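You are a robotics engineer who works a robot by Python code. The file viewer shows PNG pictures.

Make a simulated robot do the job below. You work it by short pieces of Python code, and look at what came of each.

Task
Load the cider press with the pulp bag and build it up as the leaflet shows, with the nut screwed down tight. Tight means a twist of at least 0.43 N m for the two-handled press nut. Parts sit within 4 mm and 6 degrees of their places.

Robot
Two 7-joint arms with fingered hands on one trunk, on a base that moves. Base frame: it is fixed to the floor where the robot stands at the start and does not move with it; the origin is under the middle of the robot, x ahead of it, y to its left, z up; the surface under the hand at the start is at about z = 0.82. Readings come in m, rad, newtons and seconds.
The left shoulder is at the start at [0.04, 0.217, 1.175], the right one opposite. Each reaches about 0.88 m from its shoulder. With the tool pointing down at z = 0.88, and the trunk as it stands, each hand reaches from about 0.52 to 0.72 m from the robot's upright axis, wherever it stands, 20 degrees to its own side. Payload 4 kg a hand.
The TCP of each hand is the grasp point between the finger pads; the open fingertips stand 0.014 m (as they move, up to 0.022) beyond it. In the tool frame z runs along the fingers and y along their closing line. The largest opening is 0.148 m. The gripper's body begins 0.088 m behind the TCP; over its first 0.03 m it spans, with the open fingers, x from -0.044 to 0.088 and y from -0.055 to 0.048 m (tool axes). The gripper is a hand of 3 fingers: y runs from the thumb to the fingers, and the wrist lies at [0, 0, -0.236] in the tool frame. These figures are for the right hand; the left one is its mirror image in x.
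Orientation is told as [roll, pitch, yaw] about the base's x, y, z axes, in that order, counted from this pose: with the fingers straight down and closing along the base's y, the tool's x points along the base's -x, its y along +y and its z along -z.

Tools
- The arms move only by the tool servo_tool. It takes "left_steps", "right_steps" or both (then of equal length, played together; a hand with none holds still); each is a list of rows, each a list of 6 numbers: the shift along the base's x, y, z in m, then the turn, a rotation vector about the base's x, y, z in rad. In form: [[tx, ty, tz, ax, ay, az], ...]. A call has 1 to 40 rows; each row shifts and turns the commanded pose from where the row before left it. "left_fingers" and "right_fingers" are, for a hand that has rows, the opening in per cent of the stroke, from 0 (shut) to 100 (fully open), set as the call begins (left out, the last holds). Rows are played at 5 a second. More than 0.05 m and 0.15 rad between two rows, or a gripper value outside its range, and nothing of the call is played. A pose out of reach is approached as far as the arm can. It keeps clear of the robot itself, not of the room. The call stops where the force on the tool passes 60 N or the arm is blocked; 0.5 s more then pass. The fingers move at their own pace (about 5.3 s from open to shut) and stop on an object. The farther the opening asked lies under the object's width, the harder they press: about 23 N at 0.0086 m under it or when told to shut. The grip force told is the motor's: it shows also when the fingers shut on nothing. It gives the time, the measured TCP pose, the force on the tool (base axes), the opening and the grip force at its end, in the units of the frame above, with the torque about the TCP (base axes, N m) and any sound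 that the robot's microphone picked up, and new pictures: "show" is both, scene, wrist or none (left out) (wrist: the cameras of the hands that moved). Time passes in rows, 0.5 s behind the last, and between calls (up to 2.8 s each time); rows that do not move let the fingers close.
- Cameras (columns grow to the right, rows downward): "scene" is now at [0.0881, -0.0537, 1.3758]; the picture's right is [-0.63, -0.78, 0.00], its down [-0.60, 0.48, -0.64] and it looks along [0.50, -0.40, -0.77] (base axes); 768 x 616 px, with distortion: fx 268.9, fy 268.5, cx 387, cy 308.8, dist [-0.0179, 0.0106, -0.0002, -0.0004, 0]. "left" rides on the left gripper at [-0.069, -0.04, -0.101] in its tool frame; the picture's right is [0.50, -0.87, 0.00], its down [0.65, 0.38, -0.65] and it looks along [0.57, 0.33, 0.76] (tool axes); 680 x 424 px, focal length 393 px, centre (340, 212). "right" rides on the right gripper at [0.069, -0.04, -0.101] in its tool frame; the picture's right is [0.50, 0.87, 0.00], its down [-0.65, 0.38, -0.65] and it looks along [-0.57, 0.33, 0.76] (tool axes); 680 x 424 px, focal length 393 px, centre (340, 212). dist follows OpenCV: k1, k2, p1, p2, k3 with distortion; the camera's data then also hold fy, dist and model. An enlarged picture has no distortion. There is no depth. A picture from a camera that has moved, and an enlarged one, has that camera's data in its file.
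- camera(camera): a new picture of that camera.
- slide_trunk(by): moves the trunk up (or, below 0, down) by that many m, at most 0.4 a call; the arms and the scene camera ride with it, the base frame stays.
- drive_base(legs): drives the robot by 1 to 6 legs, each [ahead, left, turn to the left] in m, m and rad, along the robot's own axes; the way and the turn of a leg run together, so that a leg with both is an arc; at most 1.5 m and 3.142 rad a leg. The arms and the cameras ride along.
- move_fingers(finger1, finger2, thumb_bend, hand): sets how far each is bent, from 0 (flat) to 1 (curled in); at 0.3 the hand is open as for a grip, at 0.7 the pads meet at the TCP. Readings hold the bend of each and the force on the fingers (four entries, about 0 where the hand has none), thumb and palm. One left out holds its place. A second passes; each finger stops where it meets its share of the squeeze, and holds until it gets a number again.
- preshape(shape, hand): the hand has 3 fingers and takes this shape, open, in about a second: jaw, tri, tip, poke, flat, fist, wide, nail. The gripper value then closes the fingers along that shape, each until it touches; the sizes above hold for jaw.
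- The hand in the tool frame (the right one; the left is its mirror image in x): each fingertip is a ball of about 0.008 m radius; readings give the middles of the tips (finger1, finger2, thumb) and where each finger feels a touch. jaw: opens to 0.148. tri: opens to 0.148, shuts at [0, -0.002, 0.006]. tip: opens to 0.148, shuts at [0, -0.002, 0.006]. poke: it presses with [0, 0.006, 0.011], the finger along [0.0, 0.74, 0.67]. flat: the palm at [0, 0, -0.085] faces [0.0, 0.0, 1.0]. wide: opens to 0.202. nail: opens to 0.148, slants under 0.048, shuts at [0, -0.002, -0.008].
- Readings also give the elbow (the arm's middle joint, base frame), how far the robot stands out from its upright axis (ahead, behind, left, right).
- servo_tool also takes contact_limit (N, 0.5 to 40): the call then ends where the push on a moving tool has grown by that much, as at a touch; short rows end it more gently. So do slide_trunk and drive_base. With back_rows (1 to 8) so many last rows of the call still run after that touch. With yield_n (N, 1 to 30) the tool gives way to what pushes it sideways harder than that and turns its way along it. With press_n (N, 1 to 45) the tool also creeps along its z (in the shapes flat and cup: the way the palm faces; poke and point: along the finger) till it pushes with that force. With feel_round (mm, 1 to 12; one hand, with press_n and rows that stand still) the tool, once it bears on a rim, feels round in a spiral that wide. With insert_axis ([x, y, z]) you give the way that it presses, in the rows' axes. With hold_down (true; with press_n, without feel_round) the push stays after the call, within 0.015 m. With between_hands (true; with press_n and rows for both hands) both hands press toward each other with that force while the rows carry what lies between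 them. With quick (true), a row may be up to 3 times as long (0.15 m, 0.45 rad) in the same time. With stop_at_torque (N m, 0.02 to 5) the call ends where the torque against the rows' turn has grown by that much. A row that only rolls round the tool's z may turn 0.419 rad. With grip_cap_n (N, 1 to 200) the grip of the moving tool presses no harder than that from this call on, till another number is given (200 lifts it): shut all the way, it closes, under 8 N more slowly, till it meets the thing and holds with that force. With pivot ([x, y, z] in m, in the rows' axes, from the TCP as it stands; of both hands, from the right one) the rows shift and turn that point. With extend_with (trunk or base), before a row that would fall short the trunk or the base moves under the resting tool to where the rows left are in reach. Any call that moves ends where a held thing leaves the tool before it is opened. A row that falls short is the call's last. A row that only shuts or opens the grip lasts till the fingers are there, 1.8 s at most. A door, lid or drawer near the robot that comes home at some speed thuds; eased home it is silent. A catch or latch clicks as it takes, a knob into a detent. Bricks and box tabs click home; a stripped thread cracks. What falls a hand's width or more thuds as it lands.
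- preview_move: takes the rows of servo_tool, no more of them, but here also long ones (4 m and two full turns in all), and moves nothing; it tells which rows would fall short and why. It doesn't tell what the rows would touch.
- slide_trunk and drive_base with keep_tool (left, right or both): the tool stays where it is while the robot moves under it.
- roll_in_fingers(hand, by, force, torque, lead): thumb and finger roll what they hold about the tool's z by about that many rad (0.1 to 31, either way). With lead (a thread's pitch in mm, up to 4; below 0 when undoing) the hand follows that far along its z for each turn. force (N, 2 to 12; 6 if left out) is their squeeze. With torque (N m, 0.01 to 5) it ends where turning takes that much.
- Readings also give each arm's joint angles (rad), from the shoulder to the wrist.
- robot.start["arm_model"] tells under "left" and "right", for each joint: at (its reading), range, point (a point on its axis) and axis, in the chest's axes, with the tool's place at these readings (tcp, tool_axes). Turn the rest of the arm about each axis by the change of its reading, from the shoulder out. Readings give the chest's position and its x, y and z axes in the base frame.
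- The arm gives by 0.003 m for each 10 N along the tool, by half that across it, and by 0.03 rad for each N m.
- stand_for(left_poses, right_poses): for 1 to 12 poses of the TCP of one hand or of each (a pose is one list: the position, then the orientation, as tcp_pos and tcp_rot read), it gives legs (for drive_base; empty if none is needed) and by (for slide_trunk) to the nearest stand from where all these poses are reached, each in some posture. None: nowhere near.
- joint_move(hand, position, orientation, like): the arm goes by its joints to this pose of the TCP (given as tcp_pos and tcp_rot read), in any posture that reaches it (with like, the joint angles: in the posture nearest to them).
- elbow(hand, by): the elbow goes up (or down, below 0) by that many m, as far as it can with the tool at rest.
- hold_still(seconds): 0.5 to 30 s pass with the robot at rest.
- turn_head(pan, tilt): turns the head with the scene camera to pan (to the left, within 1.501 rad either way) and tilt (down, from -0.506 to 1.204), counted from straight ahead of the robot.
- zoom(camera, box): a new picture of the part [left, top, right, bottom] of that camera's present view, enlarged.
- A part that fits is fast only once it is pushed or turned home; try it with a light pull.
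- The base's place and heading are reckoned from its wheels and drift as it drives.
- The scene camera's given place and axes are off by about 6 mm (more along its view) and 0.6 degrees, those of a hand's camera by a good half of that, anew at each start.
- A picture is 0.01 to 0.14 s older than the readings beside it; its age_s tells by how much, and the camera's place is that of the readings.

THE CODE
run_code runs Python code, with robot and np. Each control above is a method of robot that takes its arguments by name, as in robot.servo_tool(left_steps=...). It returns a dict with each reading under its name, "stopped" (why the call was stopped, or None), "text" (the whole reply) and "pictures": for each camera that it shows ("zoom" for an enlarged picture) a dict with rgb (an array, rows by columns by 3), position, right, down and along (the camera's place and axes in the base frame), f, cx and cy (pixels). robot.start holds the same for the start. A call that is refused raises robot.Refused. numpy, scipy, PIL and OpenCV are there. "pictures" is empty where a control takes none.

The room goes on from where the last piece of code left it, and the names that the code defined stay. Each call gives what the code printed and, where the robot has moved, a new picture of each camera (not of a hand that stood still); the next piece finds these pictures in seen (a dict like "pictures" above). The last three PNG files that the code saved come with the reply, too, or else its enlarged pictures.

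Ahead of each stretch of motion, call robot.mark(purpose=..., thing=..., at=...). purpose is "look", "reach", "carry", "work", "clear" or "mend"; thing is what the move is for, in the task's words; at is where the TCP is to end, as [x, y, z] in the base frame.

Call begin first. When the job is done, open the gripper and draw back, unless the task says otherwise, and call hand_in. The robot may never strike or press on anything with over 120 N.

Request:
begin()

```text
The code runs in /workdir/runs/start0.
t: 0.0
left_tcp_pos: [0.4448, -0.079, 1.1294]
left_tcp_rot: [0.0, 0.0, 0.002]
left_ft_force: [0.7, -0.2, 1.2]
left_moment: [0.04, 0.0, -0.03]
left_opening: 0.1478
left_gripper_force: 0.0
left_shape: jaw
left_bend: [0.3, 0.3, 0.3]
left_finger forces: [0.0, 0.0, 0.0, 0.0, 0.1, 0.0]
left_fingertips: [[-0.0705, 0.041, 0.0058], [0.0709, 0.041, 0.0059], [-0.0005, -0.0824, 0.0052]]
left_joint angles: [1.953, 0.01, -1.471, 1.405, -1.95, 2.14, -0.867]
left_elbow: [0.3804, 0.1899, 1.3141]
right_tcp_pos: [0.3952, -0.4756, 1.1635]
right_tcp_rot: [0.002, 0.001, -0.001]
right_ft_force: [0.4, -0.4, -0.7]
right_moment: [-0.01, 0.0, -0.01]
right_opening: 0.1479
right_gripper_force: 0.0
right_shape: jaw
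right_bend: [0.3, 0.3, 0.3]
right_finger forces: [0.0, 0.0, 0.0, 0.0, 0.0, 0.0]
right_fingertips: [[0.0717, 0.0406, 0.0055], [-0.0712, 0.0411, 0.0056], [0.0, -0.082, 0.0055]]
right_joint angles: [-0.239, 2.136, 0.393, 1.632, -1.679, 1.998, 1.171]
right_elbow: [0.1162, -0.5149, 1.3696]
trunk travel left (down, up): [-0.346, 0.16]
robot x, y, heading: [-0.0016, -0.0014, 0.004]
stands out: [0.541, 0.276, 0.276, 0.596]
chest position: [0.0038, -0.0028, 1.174]
chest axes: [[1.0, 0.0, -0.0039], [0.0, 1.0, 0.0023], [0.0039, -0.0023, 1.0]]
head pan, tilt: [-0.679, 0.876]
at 0 s; pictures: scene, right, left
```

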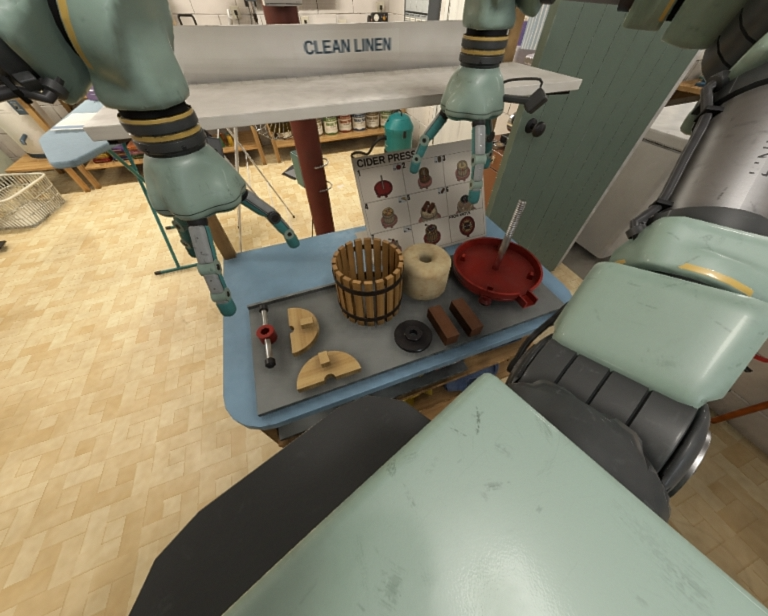

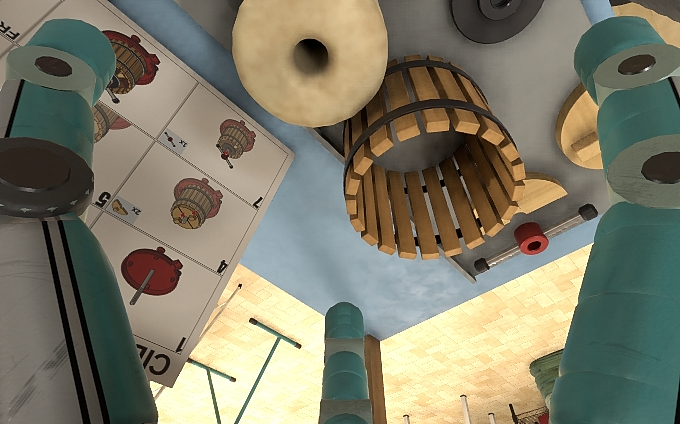

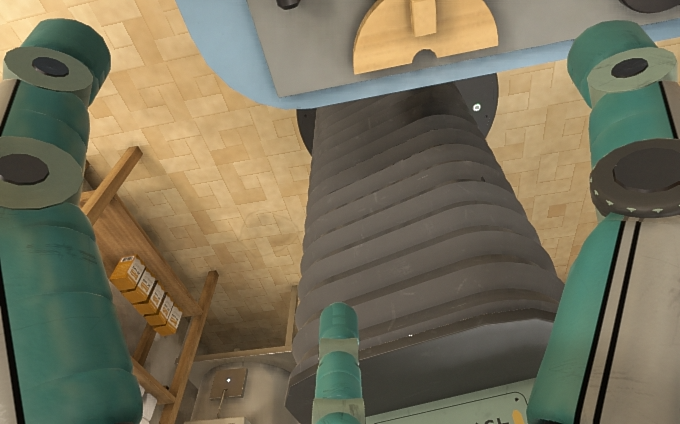

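```python
from PIL import Image
print(robot.start.keys())
print(robot.start['arm_model'])
def save(p,name):
    Image.fromarray(p['rgb']).save(name)
z=robot.zoom(camera='scene',box=[340,130,500,260]); save(z['pictures']['zoom'],'a.png'); print(z['text'])
z=robot.zoom(camera='scene',box=[230,270,400,420]); save(z['pictures']['zoom'],'b.png')
z=robot.zoom(camera='scene',box=[380,190,560,360]); save(z['pictures']['zoom'],'c.png')
print({k:v for k,v in z['pictures']['zoom'].items() if k!='rgb'}, z['pictures']['zoom']['rgb'].shape)
```

```text
dict_keys(['stopped', 'text', 't', 'left_tcp_pos', 'left_tcp_rot', 'left_ft_force', 'left_moment', 'left_opening', 'left_gripper_force', 'left_shape', 'left_bend', 'left_finger forces', 'left_fingertips', 'left_joint angles', 'left_elbow', 'right_tcp_pos', 'right_tcp_rot', 'right_ft_force', 'right_moment', 'right_opening', 'right_gripper_force', 'right_shape', 'right_bend', 'right_finger forces', 'right_fingertips', 'right_joint angles', 'right_elbow', 'trunk travel left (down, up)', 'robot x, y, heading', 'stands out', 'chest position', 'chest axes', 'head pan, tilt', 'pictures', 'arm_model'])
{'left': {'at': [1.9532, 0.01065, -1.47131, 1.40464, -1.94988, 2.14047, -0.86795], 'range': [[-1.15192, 2.96706], [-0.40143, 2.56563], [-2.56563, 2.56563], [0.03491, 2.51327], [-2.86234, 2.86234], [-2.86234, 2.86234], [-3.00197, 3.00197]], 'point': [[0.0354, 0.1491, 0.0006], [0.0354, 0.2193, 0.0005], [0.1369, 0.2205, 0.0417], [0.3729, 0.1935, 0.141], [0.4117, 0.1118, 0.1658], [0.4355, -0.0732, 0.1959], [0.4359, -0.0734, 0.1409]], 'axis': [[0.0, -1.0, 0.0023], [-0.3768, 0.0021, 0.9263], [-0.9263, -0.0115, -0.3767], [0.3759, -0.1014, -0.9211], [-0.126, 0.9792, -0.1592], [0.555, 0.6638, 0.5014], [-0.0071, 0.0041, 1.0]], 'slides': [False, False, False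, False, False, False, False], 'tcp': [0.4372, -0.0741, -0.0398], 'tool_axes': [[-1.0, -0.0018, -0.0071], [-0.0017, 1.0, -0.0041], [0.0071, -0.0041, -1.0]]}, 'right': {'at': [-0.23876, 2.13681, 0.39305, 1.63101, -1.67901, 1.99788, 1.17077], 'range': [[-1.15192, 2.96706], [-0.40143, 2.56563], [-2.56563, 2.56563], [0.03491, 2.51327], [-2.86234, 2.86234], [-2.86234, 2.86234], [-3.00197, 3.00197]], 'point': [[0.0354, -0.1437, 0.0013], [0.0354, -0.2139, 0.0015], [0.0491, -0.3062, 0.0588], [0.1102, -0.5155, 0.1956], [0.2015, -0.5177, 0.2175], [0.3836, -0.4694, 0.2302], [0.3841, -0.4696, 0.1752]], 'axis': [[0.0, -1.0, 0.0023], [-0.9726, 0.0005, 0.2326], [0.1247, -0.8429, 0.5234], [-0.1911, 0.4973, 0.8463], [0.9643, 0.256, 0.0674], [0.3426, 0.7952, -0.5004], [0.0081, -0.0037, -1.0]], 'slides': [False, False, False, False, False, False, False], 'tcp': [0.3855, -0.4702, -0.0055], 'tool_axes': [[-1.0, 0.0015, -0.0081], [0.0015, 1.0, -0.0037], [0.0081, -0.0037, -1.0]]}}
4.67 times; it has an f, cx and cy of its own
{'position': array([ 0.0881, -0.0537,  1.3758]), 'right': array([-6.273e-01, -7.788e-01,  7.000e-04]), 'down': array([-0.601 ,  0.4835, -0.6364]), 'along': array([ 0.4953, -0.3996, -0.7713]), 'f': 963.4, 'cx': 84.1, 'cy': 429.3, 'age_s': 0.041} (614, 768, 3)
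at 0 s; pictures: a.png, b.png, c.png
```

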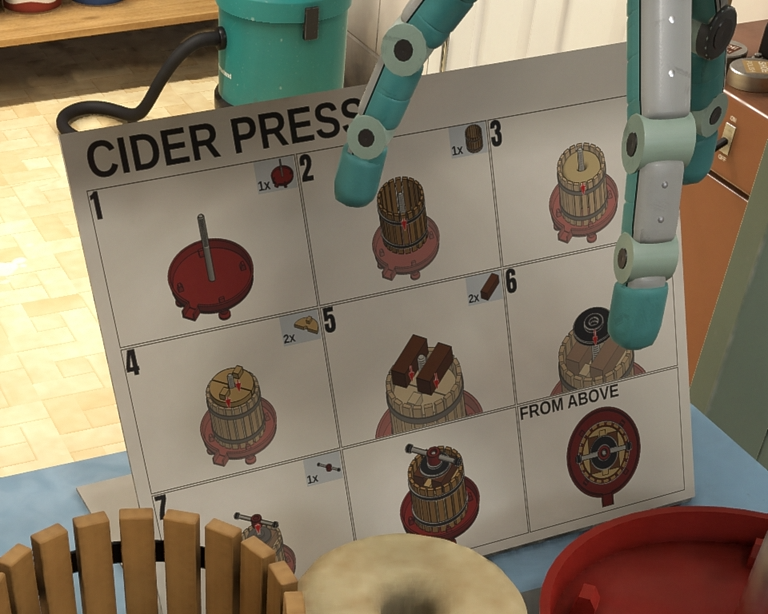

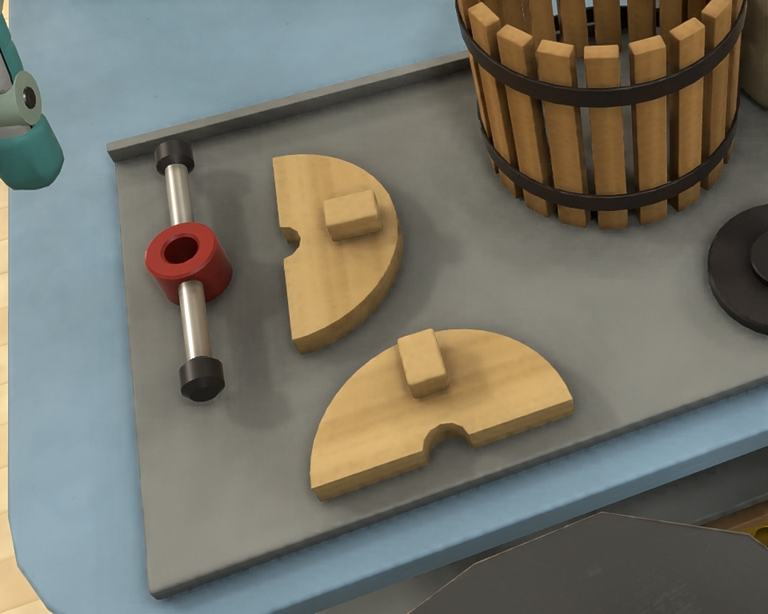

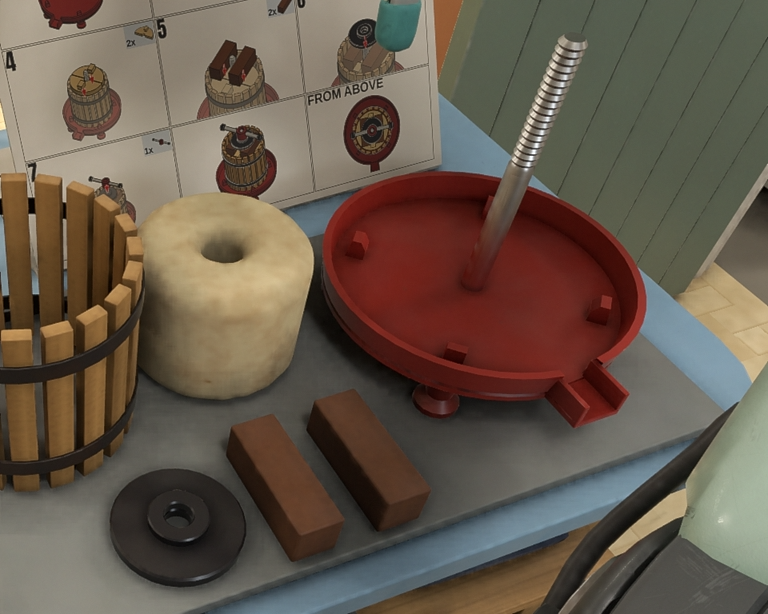

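```python
def zoom(cam,box,name,up=1):
    z=robot.zoom(camera=cam,box=box); p=z['pictures']['zoom']; 
    im=Image.fromarray(p['rgb'])
    if up!=1: im=im.resize((int(im.width*up),int(im.height*up)),Image.LANCZOS)
    im.save(name); print(z['text'],p['rgb'].shape); return p
zoom('scene',[410,190,490,250],'a.png')
zoom('scene',[370,190,450,250],'b.png')
zoom('scene',[405,150,485,210],'c.png')
```

```text
9.54 times; it has an f, cx and cy of its own (614, 768, 3)
9.57 times; it has an f, cx and cy of its own (614, 768, 3)
9.53 times; it has an f, cx and cy of its own (614, 768, 3)
at 0 s; pictures: a.png, b.png, c.png
```

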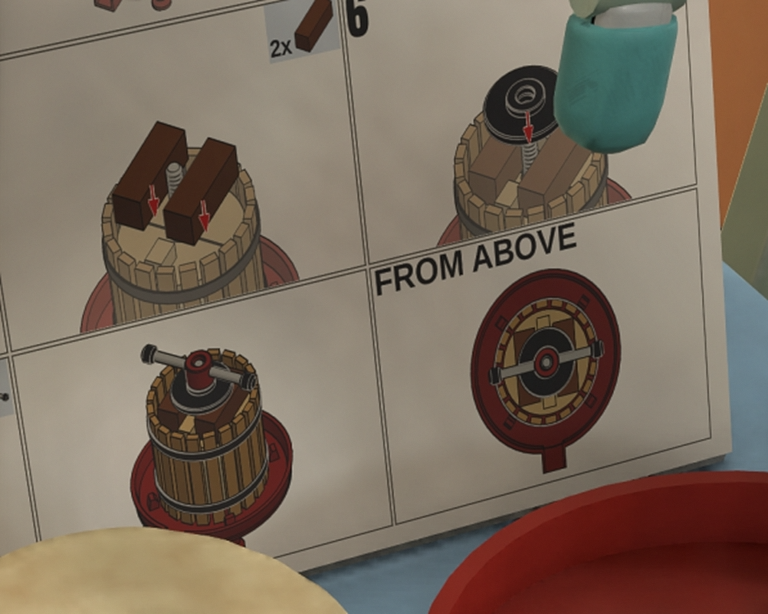

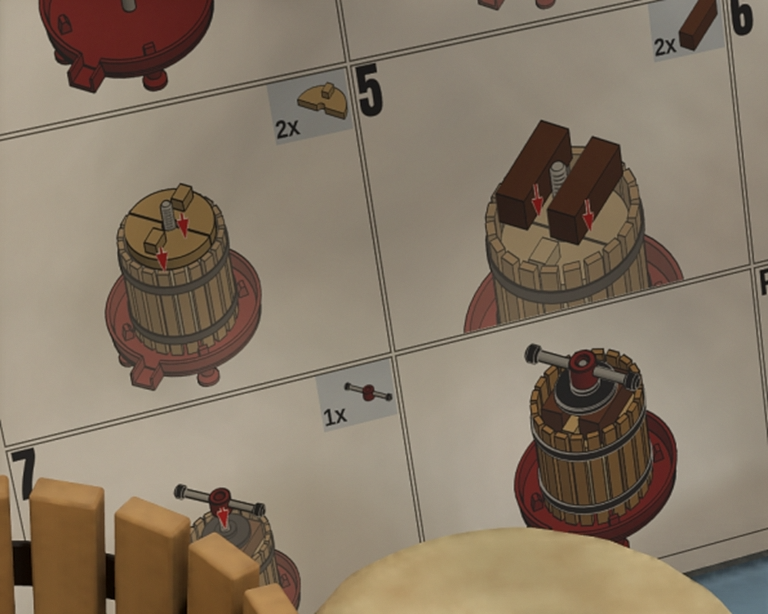

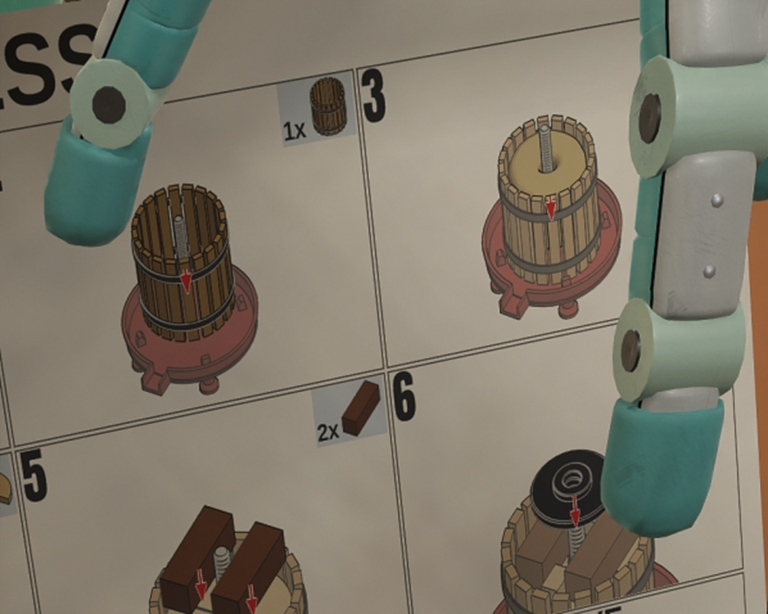

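```python
zoom('right',[60,0,260,170],'a.png')
zoom('right',[220,0,540,280],'b.png')
zoom('scene',[455,212,480,240],'c.png')
for k,p in robot.start['pictures'].items(): print(k,{a:b for a,b in p.items() if a!='rgb'})
```

```text
2.49 times; it has an f, cx and cy of its own (424, 680, 3)
1.51 times; it has an f, cx and cy of its own (424, 680, 3)
15.82 times; it has an f, cx and cy of its own (614, 768, 3)
scene {'position': array([ 0.0881, -0.0537,  1.3758]), 'right': array([-6.273e-01, -7.788e-01,  7.000e-04]), 'down': array([-0.601 ,  0.4835, -0.6364]), 'along': array([ 0.4953, -0.3996, -0.7713]), 'f': 268.9, 'cx': 387.0, 'cy': 308.8, 'fy': 268.5, 'dist': array([-0.0179,  0.0106, -0.0002, -0.0004,  0.    ]), 'model': 'radial', 'age_s': 0.041}
right {'position': array([ 0.3256, -0.5145,  1.263 ]), 'right': array([-4.993e-01,  8.665e-01,  1.000e-04]), 'down': array([0.655 , 0.3774, 0.6546]), 'along': array([ 0.5672,  0.3268, -0.756 ]), 'f': 393.3, 'cx': 340.0, 'cy': 212.0, 'age_s': 0.048}
left {'position': array([ 0.5141, -0.1184,  1.2297]), 'right': array([-0.4993, -0.8665, -0.001 ]), 'down': array([-0.6561,  0.3773,  0.6536]), 'along': array([-0.566 ,  0.327 , -0.7568]), 'f': 393.3, 'cx': 340.0, 'cy': 212.0, 'age_s': 0.03}
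at 0 s; pictures: a.png, b.png, c.png
```

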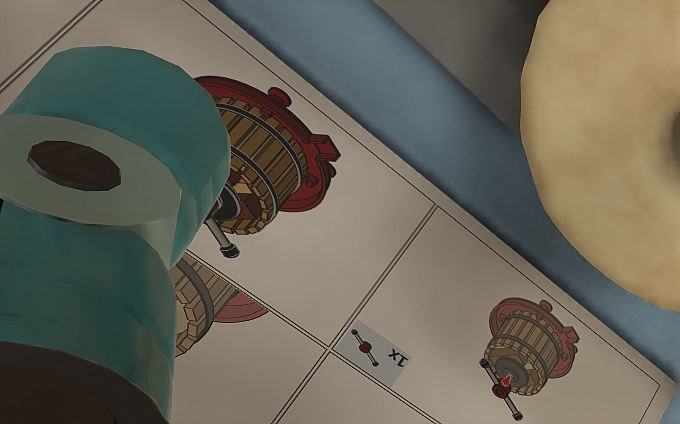

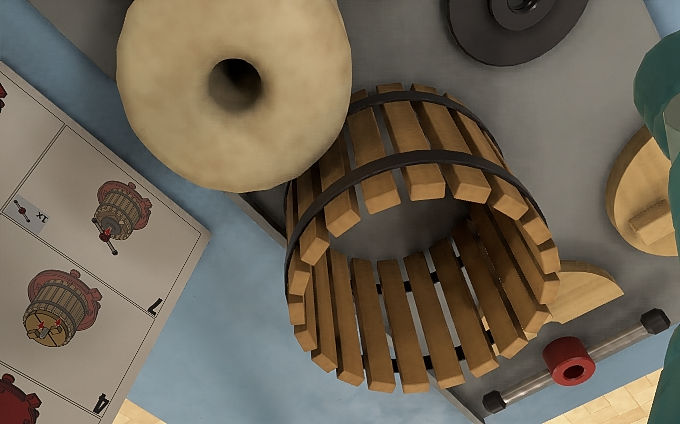

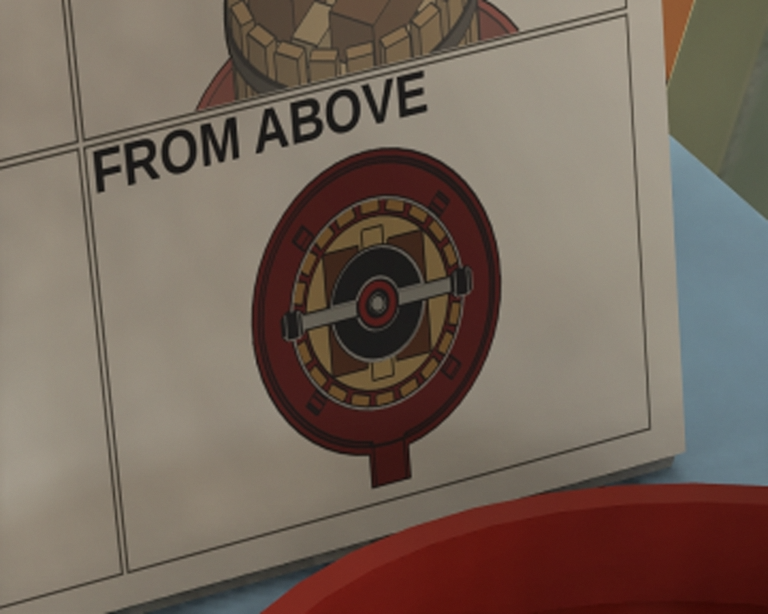

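```python
import cv2
from scipy.spatial.transform import Rotation as Rot
from scipy.optimize import least_squares
np.set_printoptions(precision=4,suppress=True,linewidth=150)
def ray(p,u,v):
    if 'dist' in p:
        K=np.array([[p['f'],0,p['cx']],[0,p['fy'],p['cy']],[0,0,1]])
        x,y=cv2.undistortPoints(np.array([[[u,v]]],float),K,np.array(p['dist']))[0,0]
    else:
        x=(u-p['cx'])/p['f']; y=(v-p['cy'])/p['f']
    d=x*np.array(p['right'])+y*np.array(p['down'])+np.array(p['along'])
    return np.array(p['position']),d/np.linalg.norm(d)
def proj(p,X):
    X=np.atleast_2d(X)-p['position']
    c=np.stack([X@p['right'],X@p['down'],X@p['along']],1)
    x=c[:,0]/c[:,2]; y=c[:,1]/c[:,2]
    fy=p.get('fy',p['f'])
    if 'dist' in p:
        k1,k2,p1,p2,k3=p['dist']; r2=x*x+y*y; s=1+k1*r2+k2*r2*r2+k3*r2**3
        x,y=x*s+2*p1*x*y+p2*(r2+2*x*x), y*s+p1*(r2+2*y*y)+2*p2*x*y
    return np.stack([x*p['f']+p['cx'],y*fy+p['cy']],1)
def onz(p,u,v,z):
    o,d=ray(p,u,v); return o+d*(z-o[2])/d[2]
def tri(*obs):
    A=np.zeros((3,3));b=np.zeros(3); rs=[]
    for p,u,v in obs:
        o,d=ray(p,u,v); M=np.eye(3)-np.outer(d,d); A+=M; b+=M@o; rs.append((o,M))
    X=np.linalg.solve(A,b)
    return X,[round(float(np.linalg.norm(M@(X-o))),4) for o,M in rs]
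S0=robot.start['pictures']['scene']; R0=robot.start['pictures']['right']; L0=robot.start['pictures']['left']
Zbase=zoom('scene',[440,195,560,315],'a.png')
Zbask=zoom('scene',[322,228,422,332],'b.png')
Zblk=zoom('scene',[388,285,492,360],'c.png')
```

```text
5.08 times; it has an f, cx and cy of its own (614, 768, 3)
5.89 times; it has an f, cx and cy of its own (614, 768, 3)
7.36 times; it has an f, cx and cy of its own (614, 768, 3)
at 0 s; pictures: a.png, b.png, c.png
```

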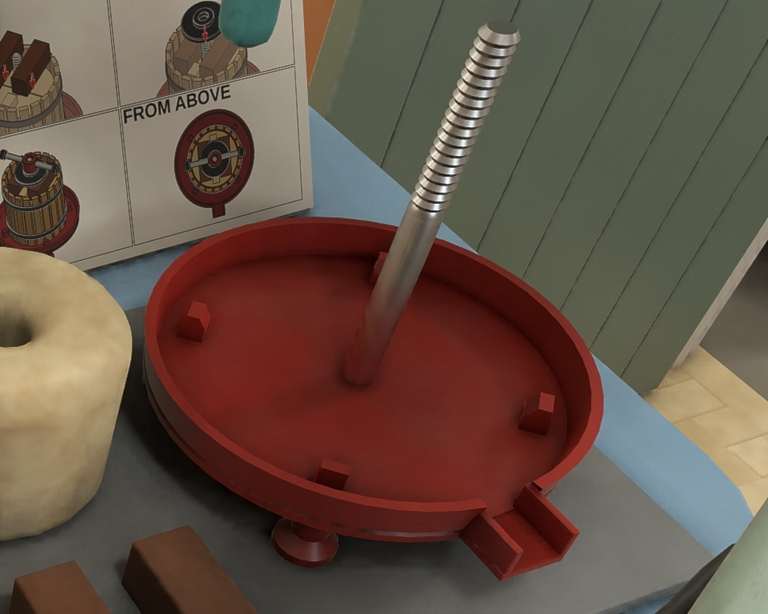

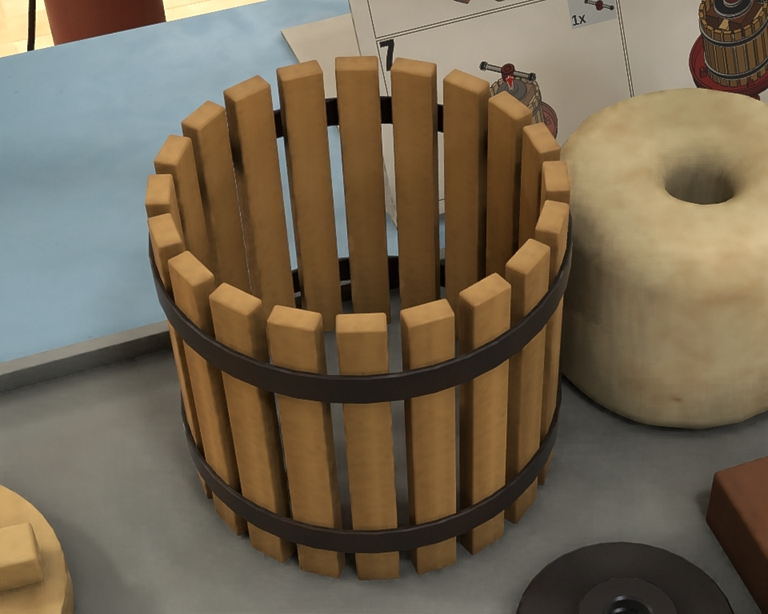

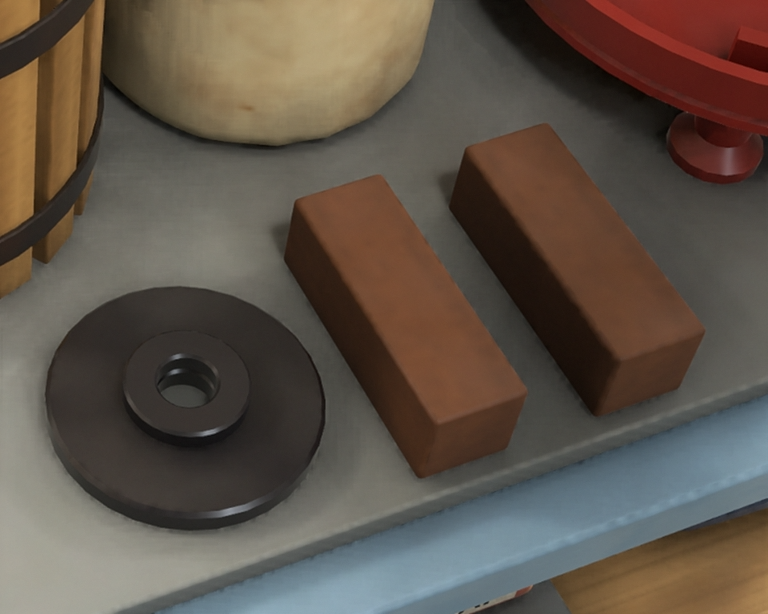

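```python
ZRb=zoom('right',[320,40,560,270],'a.png')
ZL=zoom('left',[240,0,520,120],'b.png')
Zpl=zoom('scene',[245,295,370,420],'c.png')
```

```text
1.84 times; it has an f, cx and cy of its own (424, 680, 3)
2.43 times; it has an f, cx and cy of its own (424, 680, 3)
4.88 times; it has an f, cx and cy of its own (614, 768, 3)
at 0 s; pictures: a.png, b.png, c.png
```

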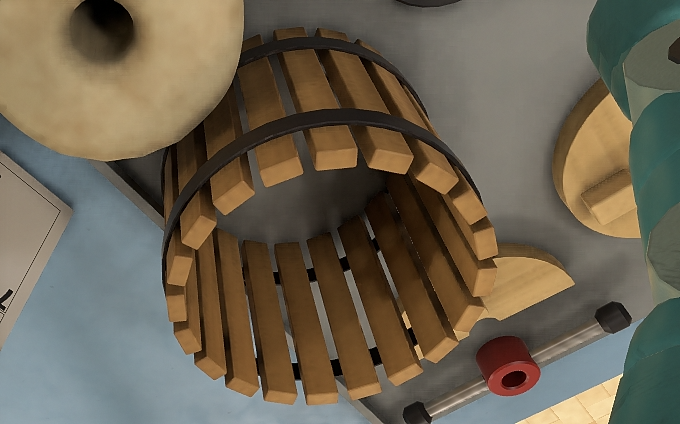

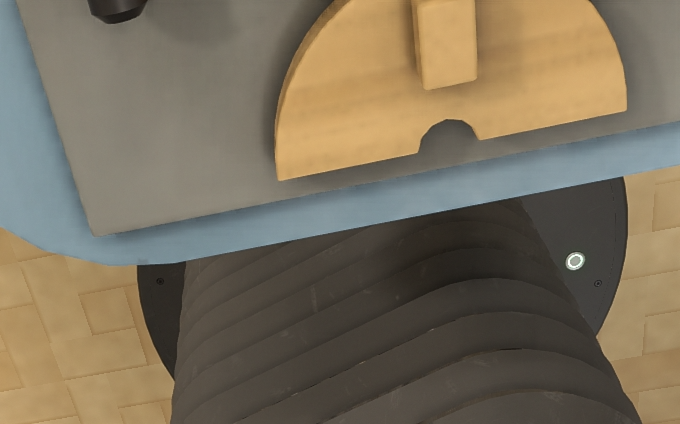

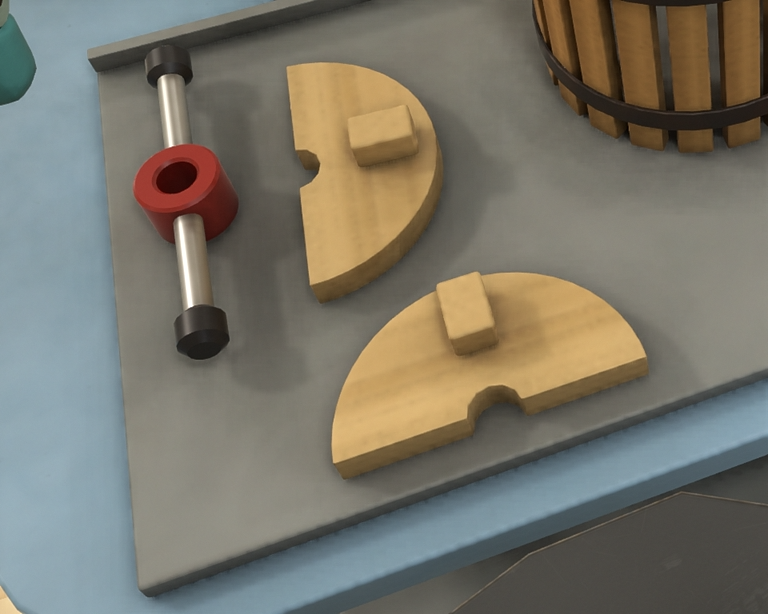

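```python
print('mat corner',tri((Zpl,140,588),(ZL,93,235)))
print('plateA top corner L',tri((Zpl,334,463),(ZL,278,181)))
print('plateA top corner R',tri((Zpl,648,357),(ZL,627,110)))
print('plateA notch L',tri((Zpl,467,418),(ZL,418,153)))
print('plateA notch R',tri((Zpl,522,399),(ZL,479,140)))
print('knobA corner L',tri((Zpl,451,339),(ZL,424,90)))
print('knobA corner R',tri((Zpl,495,325),(ZL,477,80)))
print('nut top',tri((Zpl,176,177),(ZRb,514,379)))
print('nut near cap',tri((Zpl,202,332),(ZRb,613,317)))
print('nut far cap',tri((Zpl,169,66),(ZRb,417,415)))
print('plateB top corner near',tri((Zpl,310,286),(ZRb,575,284)))
print('bag hole',tri((Zbask,700,178),(ZRb,101,30)))
```

```text
mat corner (array([0.3884, 0.0344, 0.8251]), [0.0023, 0.0023])
plateA top corner L (array([ 0.3761, -0.0523,  0.8458]), [0.0025, 0.0025])
plateA top corner R (array([ 0.3336, -0.183 ,  0.8468]), [0.0025, 0.0025])
plateA notch L (array([ 0.3585, -0.1061,  0.8465]), [0.0027, 0.0027])
plateA notch R (array([ 0.3513, -0.1291,  0.8467]), [0.0027, 0.0027])
knobA corner L (array([ 0.3857, -0.1176,  0.8638]), [0.0026, 0.0026])
knobA corner R (array([ 0.3794, -0.1357,  0.8643]), [0.0025, 0.0025])
nut top (array([ 0.5453, -0.057 ,  0.8575]), [0.0016, 0.0016])
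nut near cap (array([ 0.4661, -0.0325,  0.8473]), [0.0019, 0.0019])
nut far cap (array([ 0.6245, -0.0824,  0.8466]), [0.0018, 0.0018])
plateB top corner near (array([ 0.4598, -0.0808,  0.8441]), [0.0018, 0.0018])
bag hole (array([ 0.4459, -0.4751,  0.9212]), [0.0041, 0.0041])
at 0 s; pictures: none, as the robot has not moved
```

```python
zm=0.828
# basket stave top centres
bs=[(361,320),(427,311),(485,288),(529,254),(553,215),(556,174),(542,136),(510,103),(467,79),(414,66),(357,63),(299,70),(247,88),(203,115),(174,149),(160,189),(165,230),(191,267),(236,298),(295,317)]
br=[(335,160),(388,160),(436,178),(468,207),(485,245),(484,282),(469,318),(440,350),(404,375),(364,390),(322,398),(280,397),(242,387),(210,367),(187,341),(177,307),(181,268),(199,231),(234,197),(283,172)]
def fitc(P):
    P=np.array(P); A=np.c_[2*P[:,0],2*P[:,1],np.ones(len(P))]; b=(P[:,:2]**2).sum(1)
    s=np.linalg.lstsq(A,b,rcond=None)[0]; r=np.sqrt(s[2]+s[0]**2+s[1]**2)
    return s[:2],round(r,4),round(float(np.std(np.linalg.norm(P[:,:2]-s[:2],axis=1)-r)),5)
for z in [0.94,0.95,0.96,0.97]:
    print(z,fitc([onz(Zbask,*q,z) for q in bs]),fitc([onz(ZRb,*q,z) for q in br]))
print('basket bottom outer',fitc([onz(Zbask,*q,zm) for q in [(378,579),(437,570),(488,546),(524,513),(318,574),(270,556),(232,529),(548,476)]]))
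rim=[(145,325),(160,275),(200,243),(260,223),(330,217),(390,226),(470,251),(540,295),(585,345),(604,400),(590,445),(555,480),(470,509),(400,511),(320,494),(250,465),(190,417),(155,370)]
for z in [0.86,0.87,0.88,0.89]:
    print('rim',z,fitc([onz(Zbase,*q,z) for q in rim]))
for z in [0.85,0.86,0.87]:
    print('spindle foot',onz(Zbase,359,374,z))
for z in [1.0,1.02,1.04,1.06]:
    print('spindle top',onz(Zbase,500,28,z))
print('foot',onz(Zbase,305,545,zm))
for z in [.85,.86]: print('spout',onz(Zbase,502,580,z),onz(Zbase,562,558,z))
print('blocks bottom',[onz(Zblk,*q,zm) for q in [(285,260),(419,478),(507,448),(449,206),(597,416),(679,388)]])
for z in [.855,.86,.865]: print('blocks top',[onz(Zblk,*q,z) for q in [(294,200),(436,425),(527,391),(382,174),(465,148),(619,362),(704,330),(548,123)]])
```

```text
0.94 (array([ 0.524 , -0.3438]), np.float64(0.0834), 0.00034) (array([ 0.504 , -0.2976]), np.float64(0.0873), 0.00033)
0.95 (array([ 0.514 , -0.3371]), np.float64(0.0815), 0.00033) (array([ 0.4985, -0.3043]), np.float64(0.0846), 0.00032)
0.96 (array([ 0.504 , -0.3305]), np.float64(0.0796), 0.00033) (array([ 0.493, -0.311]), np.float64(0.0819), 0.00031)
0.97 (array([ 0.494 , -0.3238]), np.float64(0.0777), 0.00032) (array([ 0.4875, -0.3177]), np.float64(0.0792), 0.0003)
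basket bottom outer (array([ 0.4873, -0.3189]), np.float64(0.0815), 0.00028)
rim 0.86 (array([ 0.3531, -0.6783]), np.float64(0.1254), 0.00061)
rim 0.87 (array([ 0.3479, -0.6662]), np.float64(0.123), 0.0006)
rim 0.88 (array([ 0.3428, -0.6541]), np.float64(0.1206), 0.00059)
rim 0.89 (array([ 0.3376, -0.642 ]), np.float64(0.1181), 0.00058)
spindle foot [ 0.3482 -0.669   0.85  ]
spindle foot [ 0.3432 -0.6573  0.86  ]
spindle foot [ 0.3383 -0.6456  0.87  ]
spindle top [ 0.3967 -0.7807  1.    ]
spindle top [ 0.3803 -0.742   1.02  ]
spindle top [ 0.3638 -0.7033  1.04  ]
spindle top [ 0.3474 -0.6646  1.06  ]
foot [ 0.2937 -0.5606  0.828 ]
spout [ 0.209  -0.5982  0.85  ] [ 0.1982 -0.6347  0.85  ]
spout [ 0.2067 -0.5879  0.86  ] [ 0.1961 -0.6236  0.86  ]
blocks bottom [array([ 0.3563, -0.4019,  0.828 ]), array([ 0.2651, -0.3732,  0.828 ]), array([ 0.2549, -0.4039,  0.828 ]), array([ 0.3371, -0.465 ,  0.828 ]), array([ 0.2447, -0.4364,  0.828 ]), array([ 0.2349, -0.4664,  0.828 ])]
blocks top [array([ 0.3599, -0.4054,  0.855 ]), array([ 0.2664, -0.3757,  0.855 ]), array([ 0.2571, -0.4076,  0.855 ]), array([ 0.3492, -0.4373,  0.855 ]), array([ 0.3393, -0.4686,  0.855 ]), array([ 0.2461, -0.4391,  0.855 ]), array([ 0.2371, -0.4705,  0.855 ]), array([ 0.329 , -0.5002,  0.855 ])]
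blocks top [array([ 0.3573, -0.402 ,  0.86  ]), array([ 0.2647, -0.3726,  0.86  ]), array([ 0.2555, -0.4042,  0.86  ]), array([ 0.3467, -0.4336,  0.86  ]), array([ 0.3369, -0.4646,  0.86  ]), array([ 0.2446, -0.4354,  0.86  ]), array([ 0.2356, -0.4665,  0.86  ]), array([ 0.3267, -0.4959,  0.86  ])]
blocks top [array([ 0.3547, -0.3986,  0.865 ]), array([ 0.2629, -0.3695,  0.865 ]), array([ 0.2539, -0.4008,  0.865 ]), array([ 0.3442, -0.4299,  0.865 ]), array([ 0.3345, -0.4606,  0.865 ]), array([ 0.2431, -0.4317,  0.865 ]), array([ 0.2342, -0.4625,  0.865 ]), array([ 0.3243, -0.4917,  0.865 ])]
at 0 s; pictures: none, as the robot has not moved
```

```python
ZhR=zoom('scene',[400,60,560,210],'a.png')
ZhL=zoom('scene',[130,140,320,325],'b.png')
Zbag=zoom('scene',[392,236,462,306],'c.png')
```

```text
4.05 times; it has an f, cx and cy of its own (614, 768, 3)
3.29 times; it has an f, cx and cy of its own (614, 768, 3)
8.75 times; it has an f, cx and cy of its own (614, 768, 3)
at 0 s; pictures: a.png, b.png, c.png
```

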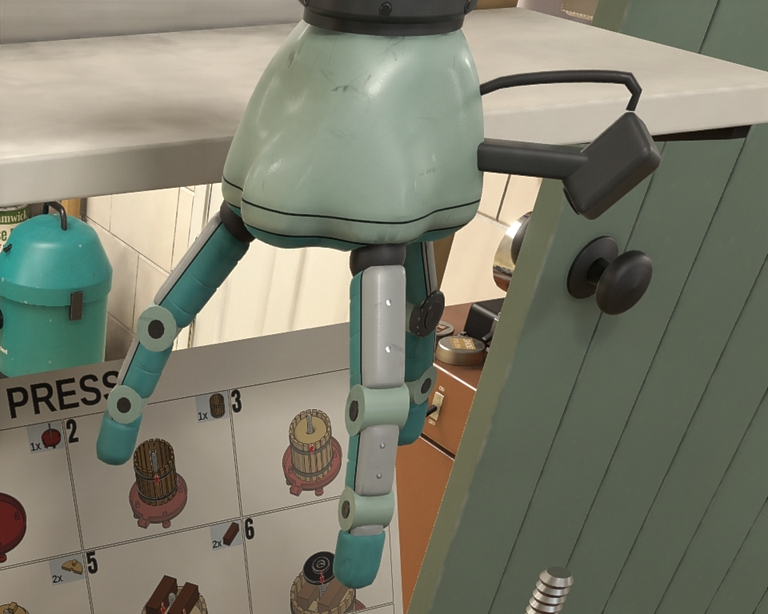

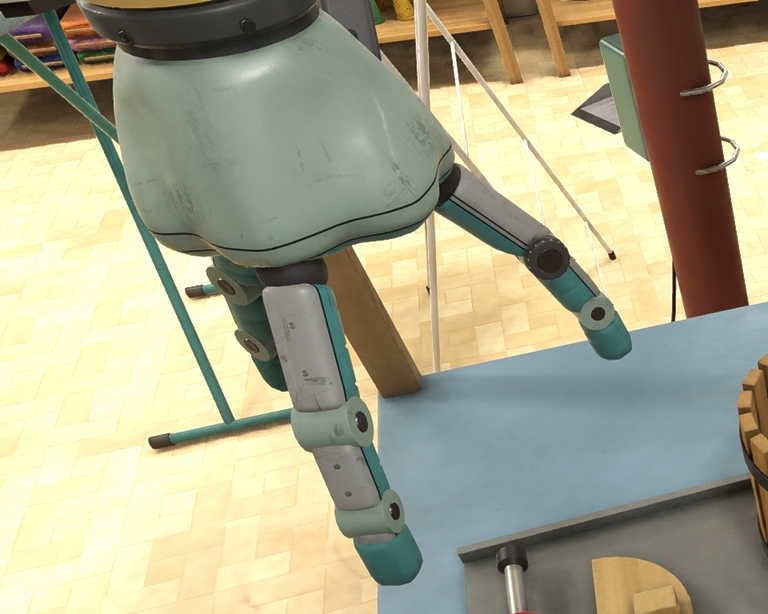

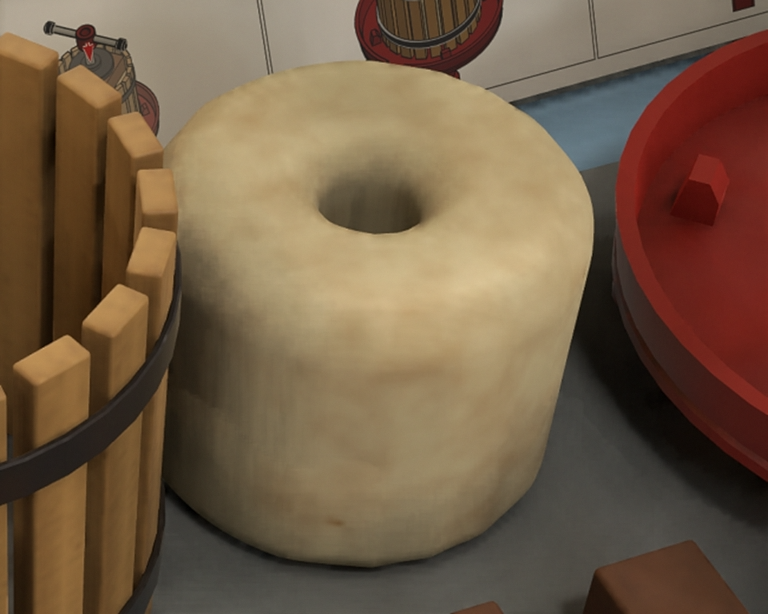

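```python
R0m=np.diag([-1.,1,-1])
def Rtool(rpy): return Rot.from_euler('xyz',rpy).as_matrix()@R0m
def rpy_of(R): return Rot.from_matrix(R@R0m.T).as_euler('xyz')
st=robot.start
TR=np.array(st['right_tcp_pos']); RR=Rtool(st['right_tcp_rot'])
TL=np.array(st['left_tcp_pos']); RL=Rtool(st['left_tcp_rot'])
print(proj(ZhR,np.array(st['right_fingertips'])@RR.T+TR))
print(proj(ZhL,np.array(st['left_fingertips'])@RL.T+TL))
def onplane(p,u,v,P0,n):
    o,d=ray(p,u,v); return o+d*((P0-o)@n)/(d@n)
# right hand finger2 plane
e=RR@np.array([-0.866,0.5,0]); n=np.cross(e,RR[:,2]); 
if (S0['position']-TR)@n<0: n=-n
for name,q,off in [('base',(238,222),0),('j2',(155,328),0.009),('j3',(124,405),0.008),('tip',(116,446),0),('end',(112,464),0)]:
    X=onplane(ZhR,*q,TR+n*off,n)-TR; print(name,round(X@e,4),round(X@RR[:,2],4))
e=RL@np.array([0,-1,0]); n=np.cross(e,RL[:,2]); 
if (S0['position']-TL)@n<0: n=-n
for name,q,off in [('base',(440,183),0),('j2',(547,259),0.011),('j3',(598,314),0.008),('tip',(612,342),0),('end',(620,359),0)]:
    X=onplane(ZhL,*q,TL+n*off,n)-TL; print(name,round(X@e,4),round(X@RL[:,2],4))
print('bag bottom',fitc([onz(Zbag,*q,zm+0.004) for q in [(170,490),(220,528),(290,558),(370,567),(430,558),(490,528),(535,482)]]))
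for z in [0.92,0.93,0.94]:
    print(z,fitc([onz(Zbag,*q,z) for q in [(170,145),(215,100),(280,72),(370,61),(460,78),(530,118),(580,172),(594,215)]]),onz(Zbag,371,195,z))
# table, shelf
for z in [0.82]:
    print('table',[onz(S0,*q,z) for q in [(224,259),(224,400),(262,428),(570,297),(330,232)]])
for z in [1.15,1.2,1.25]:
    print('shelf',z,[onz(S0,*q,z) for q in [(84,126),(582,79),(300,100)]])
```

```text
[[375.8171 548.8859]
 [131.2571 430.5819]
 [421.1556 411.5873]]
[[298.8569 364.3052]
 [406.0437 550.7518]
 [619.8087 332.1924]]
base 0.0459 -0.0789
j2 0.0733 -0.0408
j3 0.0845 -0.0081
tip 0.089 0.0135
end 0.0903 0.022
base 0.0346 -0.0828
j2 0.0593 -0.0474
j3 0.0729 -0.0136
tip 0.0773 0.0081
end 0.0784 0.0184
bag bottom (array([ 0.4484, -0.4732]), np.float64(0.0661), 0.00039)
0.92 (array([ 0.4508, -0.4765]), np.float64(0.0641), 0.00064) [ 0.4512 -0.4757  0.92  ]
0.93 (array([ 0.4428, -0.4672]), np.float64(0.0627), 0.00063) [ 0.4433 -0.4664  0.93  ]
0.94 (array([ 0.4349, -0.4579]), np.float64(0.0613), 0.00061) [ 0.4353 -0.4572  0.94  ]
table [array([ 0.93  , -0.0668,  0.82  ]), array([0.4658, 0.0813, 0.82  ]), array([0.3619, 0.0411, 0.82  ]), array([ 0.1569, -0.7681,  0.82  ]), array([ 0.8435, -0.4054,  0.82  ])]
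shelf 1.15 [array([1.157 , 0.0442, 1.15  ]), array([ 0.6495, -1.4548,  1.15  ]), array([ 1.0546, -0.4871,  1.15  ])]
shelf 1.2 [array([0.9203, 0.0226, 1.2   ]), array([ 0.5252, -1.1445,  1.2   ]), array([ 0.8406, -0.3911,  1.2   ])]
shelf 1.25 [array([0.6836, 0.0009, 1.25  ]), array([ 0.4009, -0.8343,  1.25  ]), array([ 0.6266, -0.2952,  1.25  ])]
at 0 s; pictures: none, as the robot has not moved
```

```python
def prev(wps,start=None,yaw0=0):
    P=np.array(start if start is not None else TR); y=yaw0; rows=[]
    for q,yw in wps:
        rows.append(list(np.array(q)-P)+[0,0,np.radians(yw-y)]); P=np.array(q); y=yw
    r=robot.preview_move(right_steps=[[float(a) for a in x] for x in rows]); print(r['text'])
sp=np.array([0.343,-0.657])
prev([((0.487,-0.319,1.02),0),((0.487,-0.319,0.955),0),((0.46,-0.35,1.21),0),((*sp,1.21),0),((*sp,0.99),0)])
prev([((0.448,-0.473,0.92),0),((0.42,-0.473,1.17),0),((*sp,1.17),0)])
prev([((0.395,-0.2,1.0),72),((0.395,-0.13,0.86),72)])
prev([((0.395,-0.2,1.0),-48),((0.395,-0.13,0.86),-48)])
prev([((0.51,-0.2,1.0),102),((0.51,-0.14,0.86),102)])
prev([((0.306,-0.403,1.0),42),((0.306,-0.403,0.855),42)])
prev([((0.286,-0.466,1.0),-18),((0.286,-0.466,0.855),-18)])
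prev([((0.325,-0.335,1.0),0),((0.325,-0.335,0.84),0)])
prev([((*sp,1.1),-110),((*sp,1.1),0),((*sp,1.1),200)])
```

```text
every row is in reach
right fingertips at the last pose, as now bent (base frame): [[0.27, -0.615, 0.985], [0.412, -0.615, 0.985], [0.341, -0.738, 0.985]]
every row is in reach
right fingertips at the last pose, as now bent (base frame): [[0.27, -0.615, 1.165], [0.412, -0.615, 1.165], [0.341, -0.738, 1.165]]
right hand would fall short: row 2 (row 2: the arm would meet the other arm; short by 0.098 m and 0.0 rad; another posture of the arm reaches the last pose; with extend_with the robot looks for a place from which the rows are in reach)
right fingertips at the last pose, as now bent (base frame): [[0.332, -0.184, 0.855], [0.376, -0.049, 0.855], [0.471, -0.154, 0.855]]
right hand would fall short: row 1, 2 (row 1: joint 2, 7 at its end (1 is at the shoulder); short by 0.036 m and 0.087 rad; another posture of the arm reaches the last pose; with extend_with the robot looks for a place from which the rows are in reach)
right fingertips at the last pose, as now bent (base frame): [[0.376, -0.049, 0.855], [0.471, -0.154, 0.855], [0.332, -0.184, 0.855]]
right hand would fall short: row 2 (row 2: joint 1, 2 at its end (1 is at the shoulder); short by 0.12 m and 0.0 rad; another posture of the arm reaches the last pose; with extend_with the robot looks for a place from which the rows are in reach)
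right fingertips at the last pose, as now bent (base frame): [[0.483, -0.217, 0.855], [0.453, -0.078, 0.855], [0.588, -0.122, 0.855]]
every row is in reach
right fingertips at the last pose, as now bent (base frame): [[0.224, -0.419, 0.85], [0.329, -0.324, 0.85], [0.359, -0.463, 0.85]]
every row is in reach
right fingertips at the last pose, as now bent (base frame): [[0.229, -0.404, 0.85], [0.364, -0.448, 0.85], [0.259, -0.543, 0.85]]
every row is in reach
right fingertips at the last pose, as now bent (base frame): [[0.252, -0.293, 0.835], [0.394, -0.293, 0.835], [0.323, -0.416, 0.835]]
every row is in reach
right fingertips at the last pose, as now bent (base frame): [[0.422, -0.67, 1.095], [0.288, -0.718, 1.095], [0.313, -0.579, 1.095]]
at 0 s; pictures: scene
```

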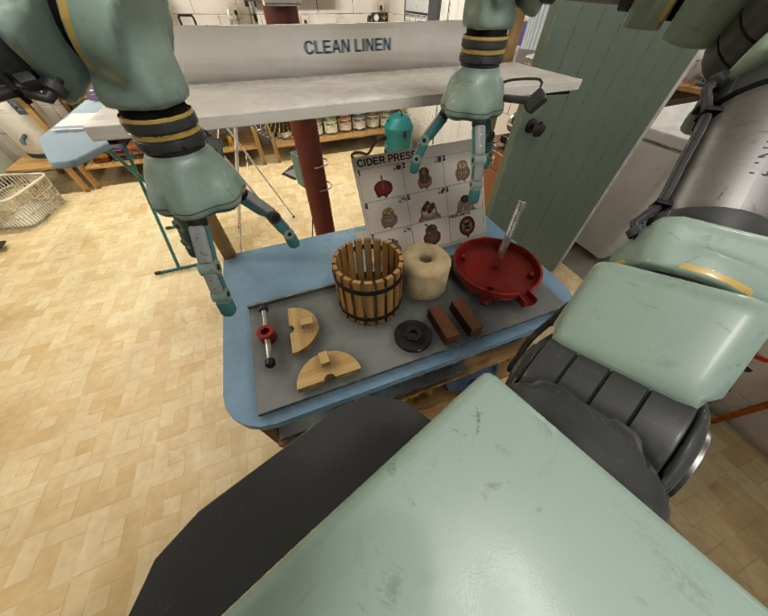

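```python
AM=robot.start['arm_model']
def fk(hand,q,dz=0):
    m=AM[hand]; R=np.eye(3); t=np.zeros(3); pts=[]
    for i in range(7):
        a=np.array(m['axis'][i]); a=a/np.linalg.norm(a); p=np.array(m['point'][i])
        pts.append(R@p+t)
        Ri=Rot.from_rotvec(a*(q[i]-m['at'][i])).as_matrix()
        t=R@(p-Ri@p)+t; R=R@Ri
    C=np.array(st['chest position'])+[0,0,dz]; A=np.array(st['chest axes']).T
    return A@(R@np.array(m['tcp'])+t)+C, A@R@np.array(m['tool_axes']).T, np.array(pts)@A.T+C
print(fk('right',st['right_joint angles']))
def ik_all(hand,P,yaw,dz=0,n=30,seed=0):
    m=AM[hand]; rg=np.array(m['range']); rng=np.random.default_rng(seed); out=[]
    Rt=Rtool([0,0,np.radians(yaw)])
    def f(q):
        p,R,_=fk(hand,q,dz); return np.r_[p-P,0.3*Rot.from_matrix(R@Rt.T).as_rotvec()]
    for i in range(n):
        q0=rng.uniform(rg[:,0],rg[:,1]); q0[5]=abs(q0[5]); q0[4]=-abs(q0[4])
        s=least_squares(f,q0,bounds=(rg[:,0],rg[:,1]),max_nfev=40)
        if s.cost<1e-8 and s.x[5]>0: out.append((s.x,fk(hand,s.x,dz)[2][3]))
    out.sort(key=lambda a:a[1][2]); return out
for dz in [0,0.15]:
  for P in [(0.395,-0.13,0.86),(0.545,-0.057,0.855)]:
    print(dz,P)
    for q,e in ik_all('right',np.array(P),72,dz,n=16): print('   ',q.round(2),e.round(3))
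```

```text
(array([ 0.3891, -0.4729,  1.1655]), array([[-1.    ,  0.0012,  0.0033],
       [ 0.0012,  1.    , -0.0008],
       [-0.0033, -0.0008, -1.    ]]), array([[ 0.0392, -0.1465,  1.1748],
       [ 0.0392, -0.2167,  1.1749],
       [ 0.0531, -0.3092,  1.2318],
       [ 0.1148, -0.5189,  1.3677],
       [ 0.2062, -0.5211,  1.3892],
       [ 0.3883, -0.4727,  1.4012],
       [ 0.3885, -0.4728,  1.3462]]))
0 (0.395, -0.13, 0.86)
    [ 1.07  0.58 -1.2   2.12 -2.77  2.34  0.86] [ 0.326 -0.392  1.029]
    [ 1.53  0.61 -1.8   2.12 -2.23  1.65  1.35] [ 0.356 -0.4    1.154]
0 (0.545, -0.057, 0.855)
    [ 1.16  0.23 -1.14  1.38 -2.84  2.25  0.51] [ 0.376 -0.274  1.043]
    [ 1.41  0.28 -1.57  1.38 -2.28  1.8   0.85] [ 0.393 -0.29   1.117]
    [ 1.58  0.26 -1.87  1.38 -1.95  1.52  0.98] [ 0.4   -0.282  1.169]
0.15 (0.395, -0.13, 0.86)
    [ 0.85  0.56 -1.36  1.89 -2.81  1.9   0.96] [ 0.287 -0.387  1.115]
    [ 0.95  0.58 -1.5   1.89 -2.7   1.78  1.09] [ 0.303 -0.39   1.139]
    [ 1.08  0.57 -1.68  1.89 -2.58  1.62  1.23] [ 0.322 -0.39   1.17 ]
    [ 1.16  0.56 -1.8   1.89 -2.5   1.52  1.31] [ 0.335 -0.386  1.19 ]
0.15 (0.545, -0.057, 0.855)
    [ 0.96  0.16 -1.19  1.11 -2.8   1.83  0.58] [ 0.344 -0.248  1.124]
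    [ 1.08  0.19 -1.45  1.11 -2.51  1.65  0.75] [ 0.362 -0.258  1.156]
    [ 1.33  0.16 -1.98  1.11 -1.94  1.25  0.98] [ 0.391 -0.247  1.226]
at 0 s; pictures: none, as the robot has not moved
```

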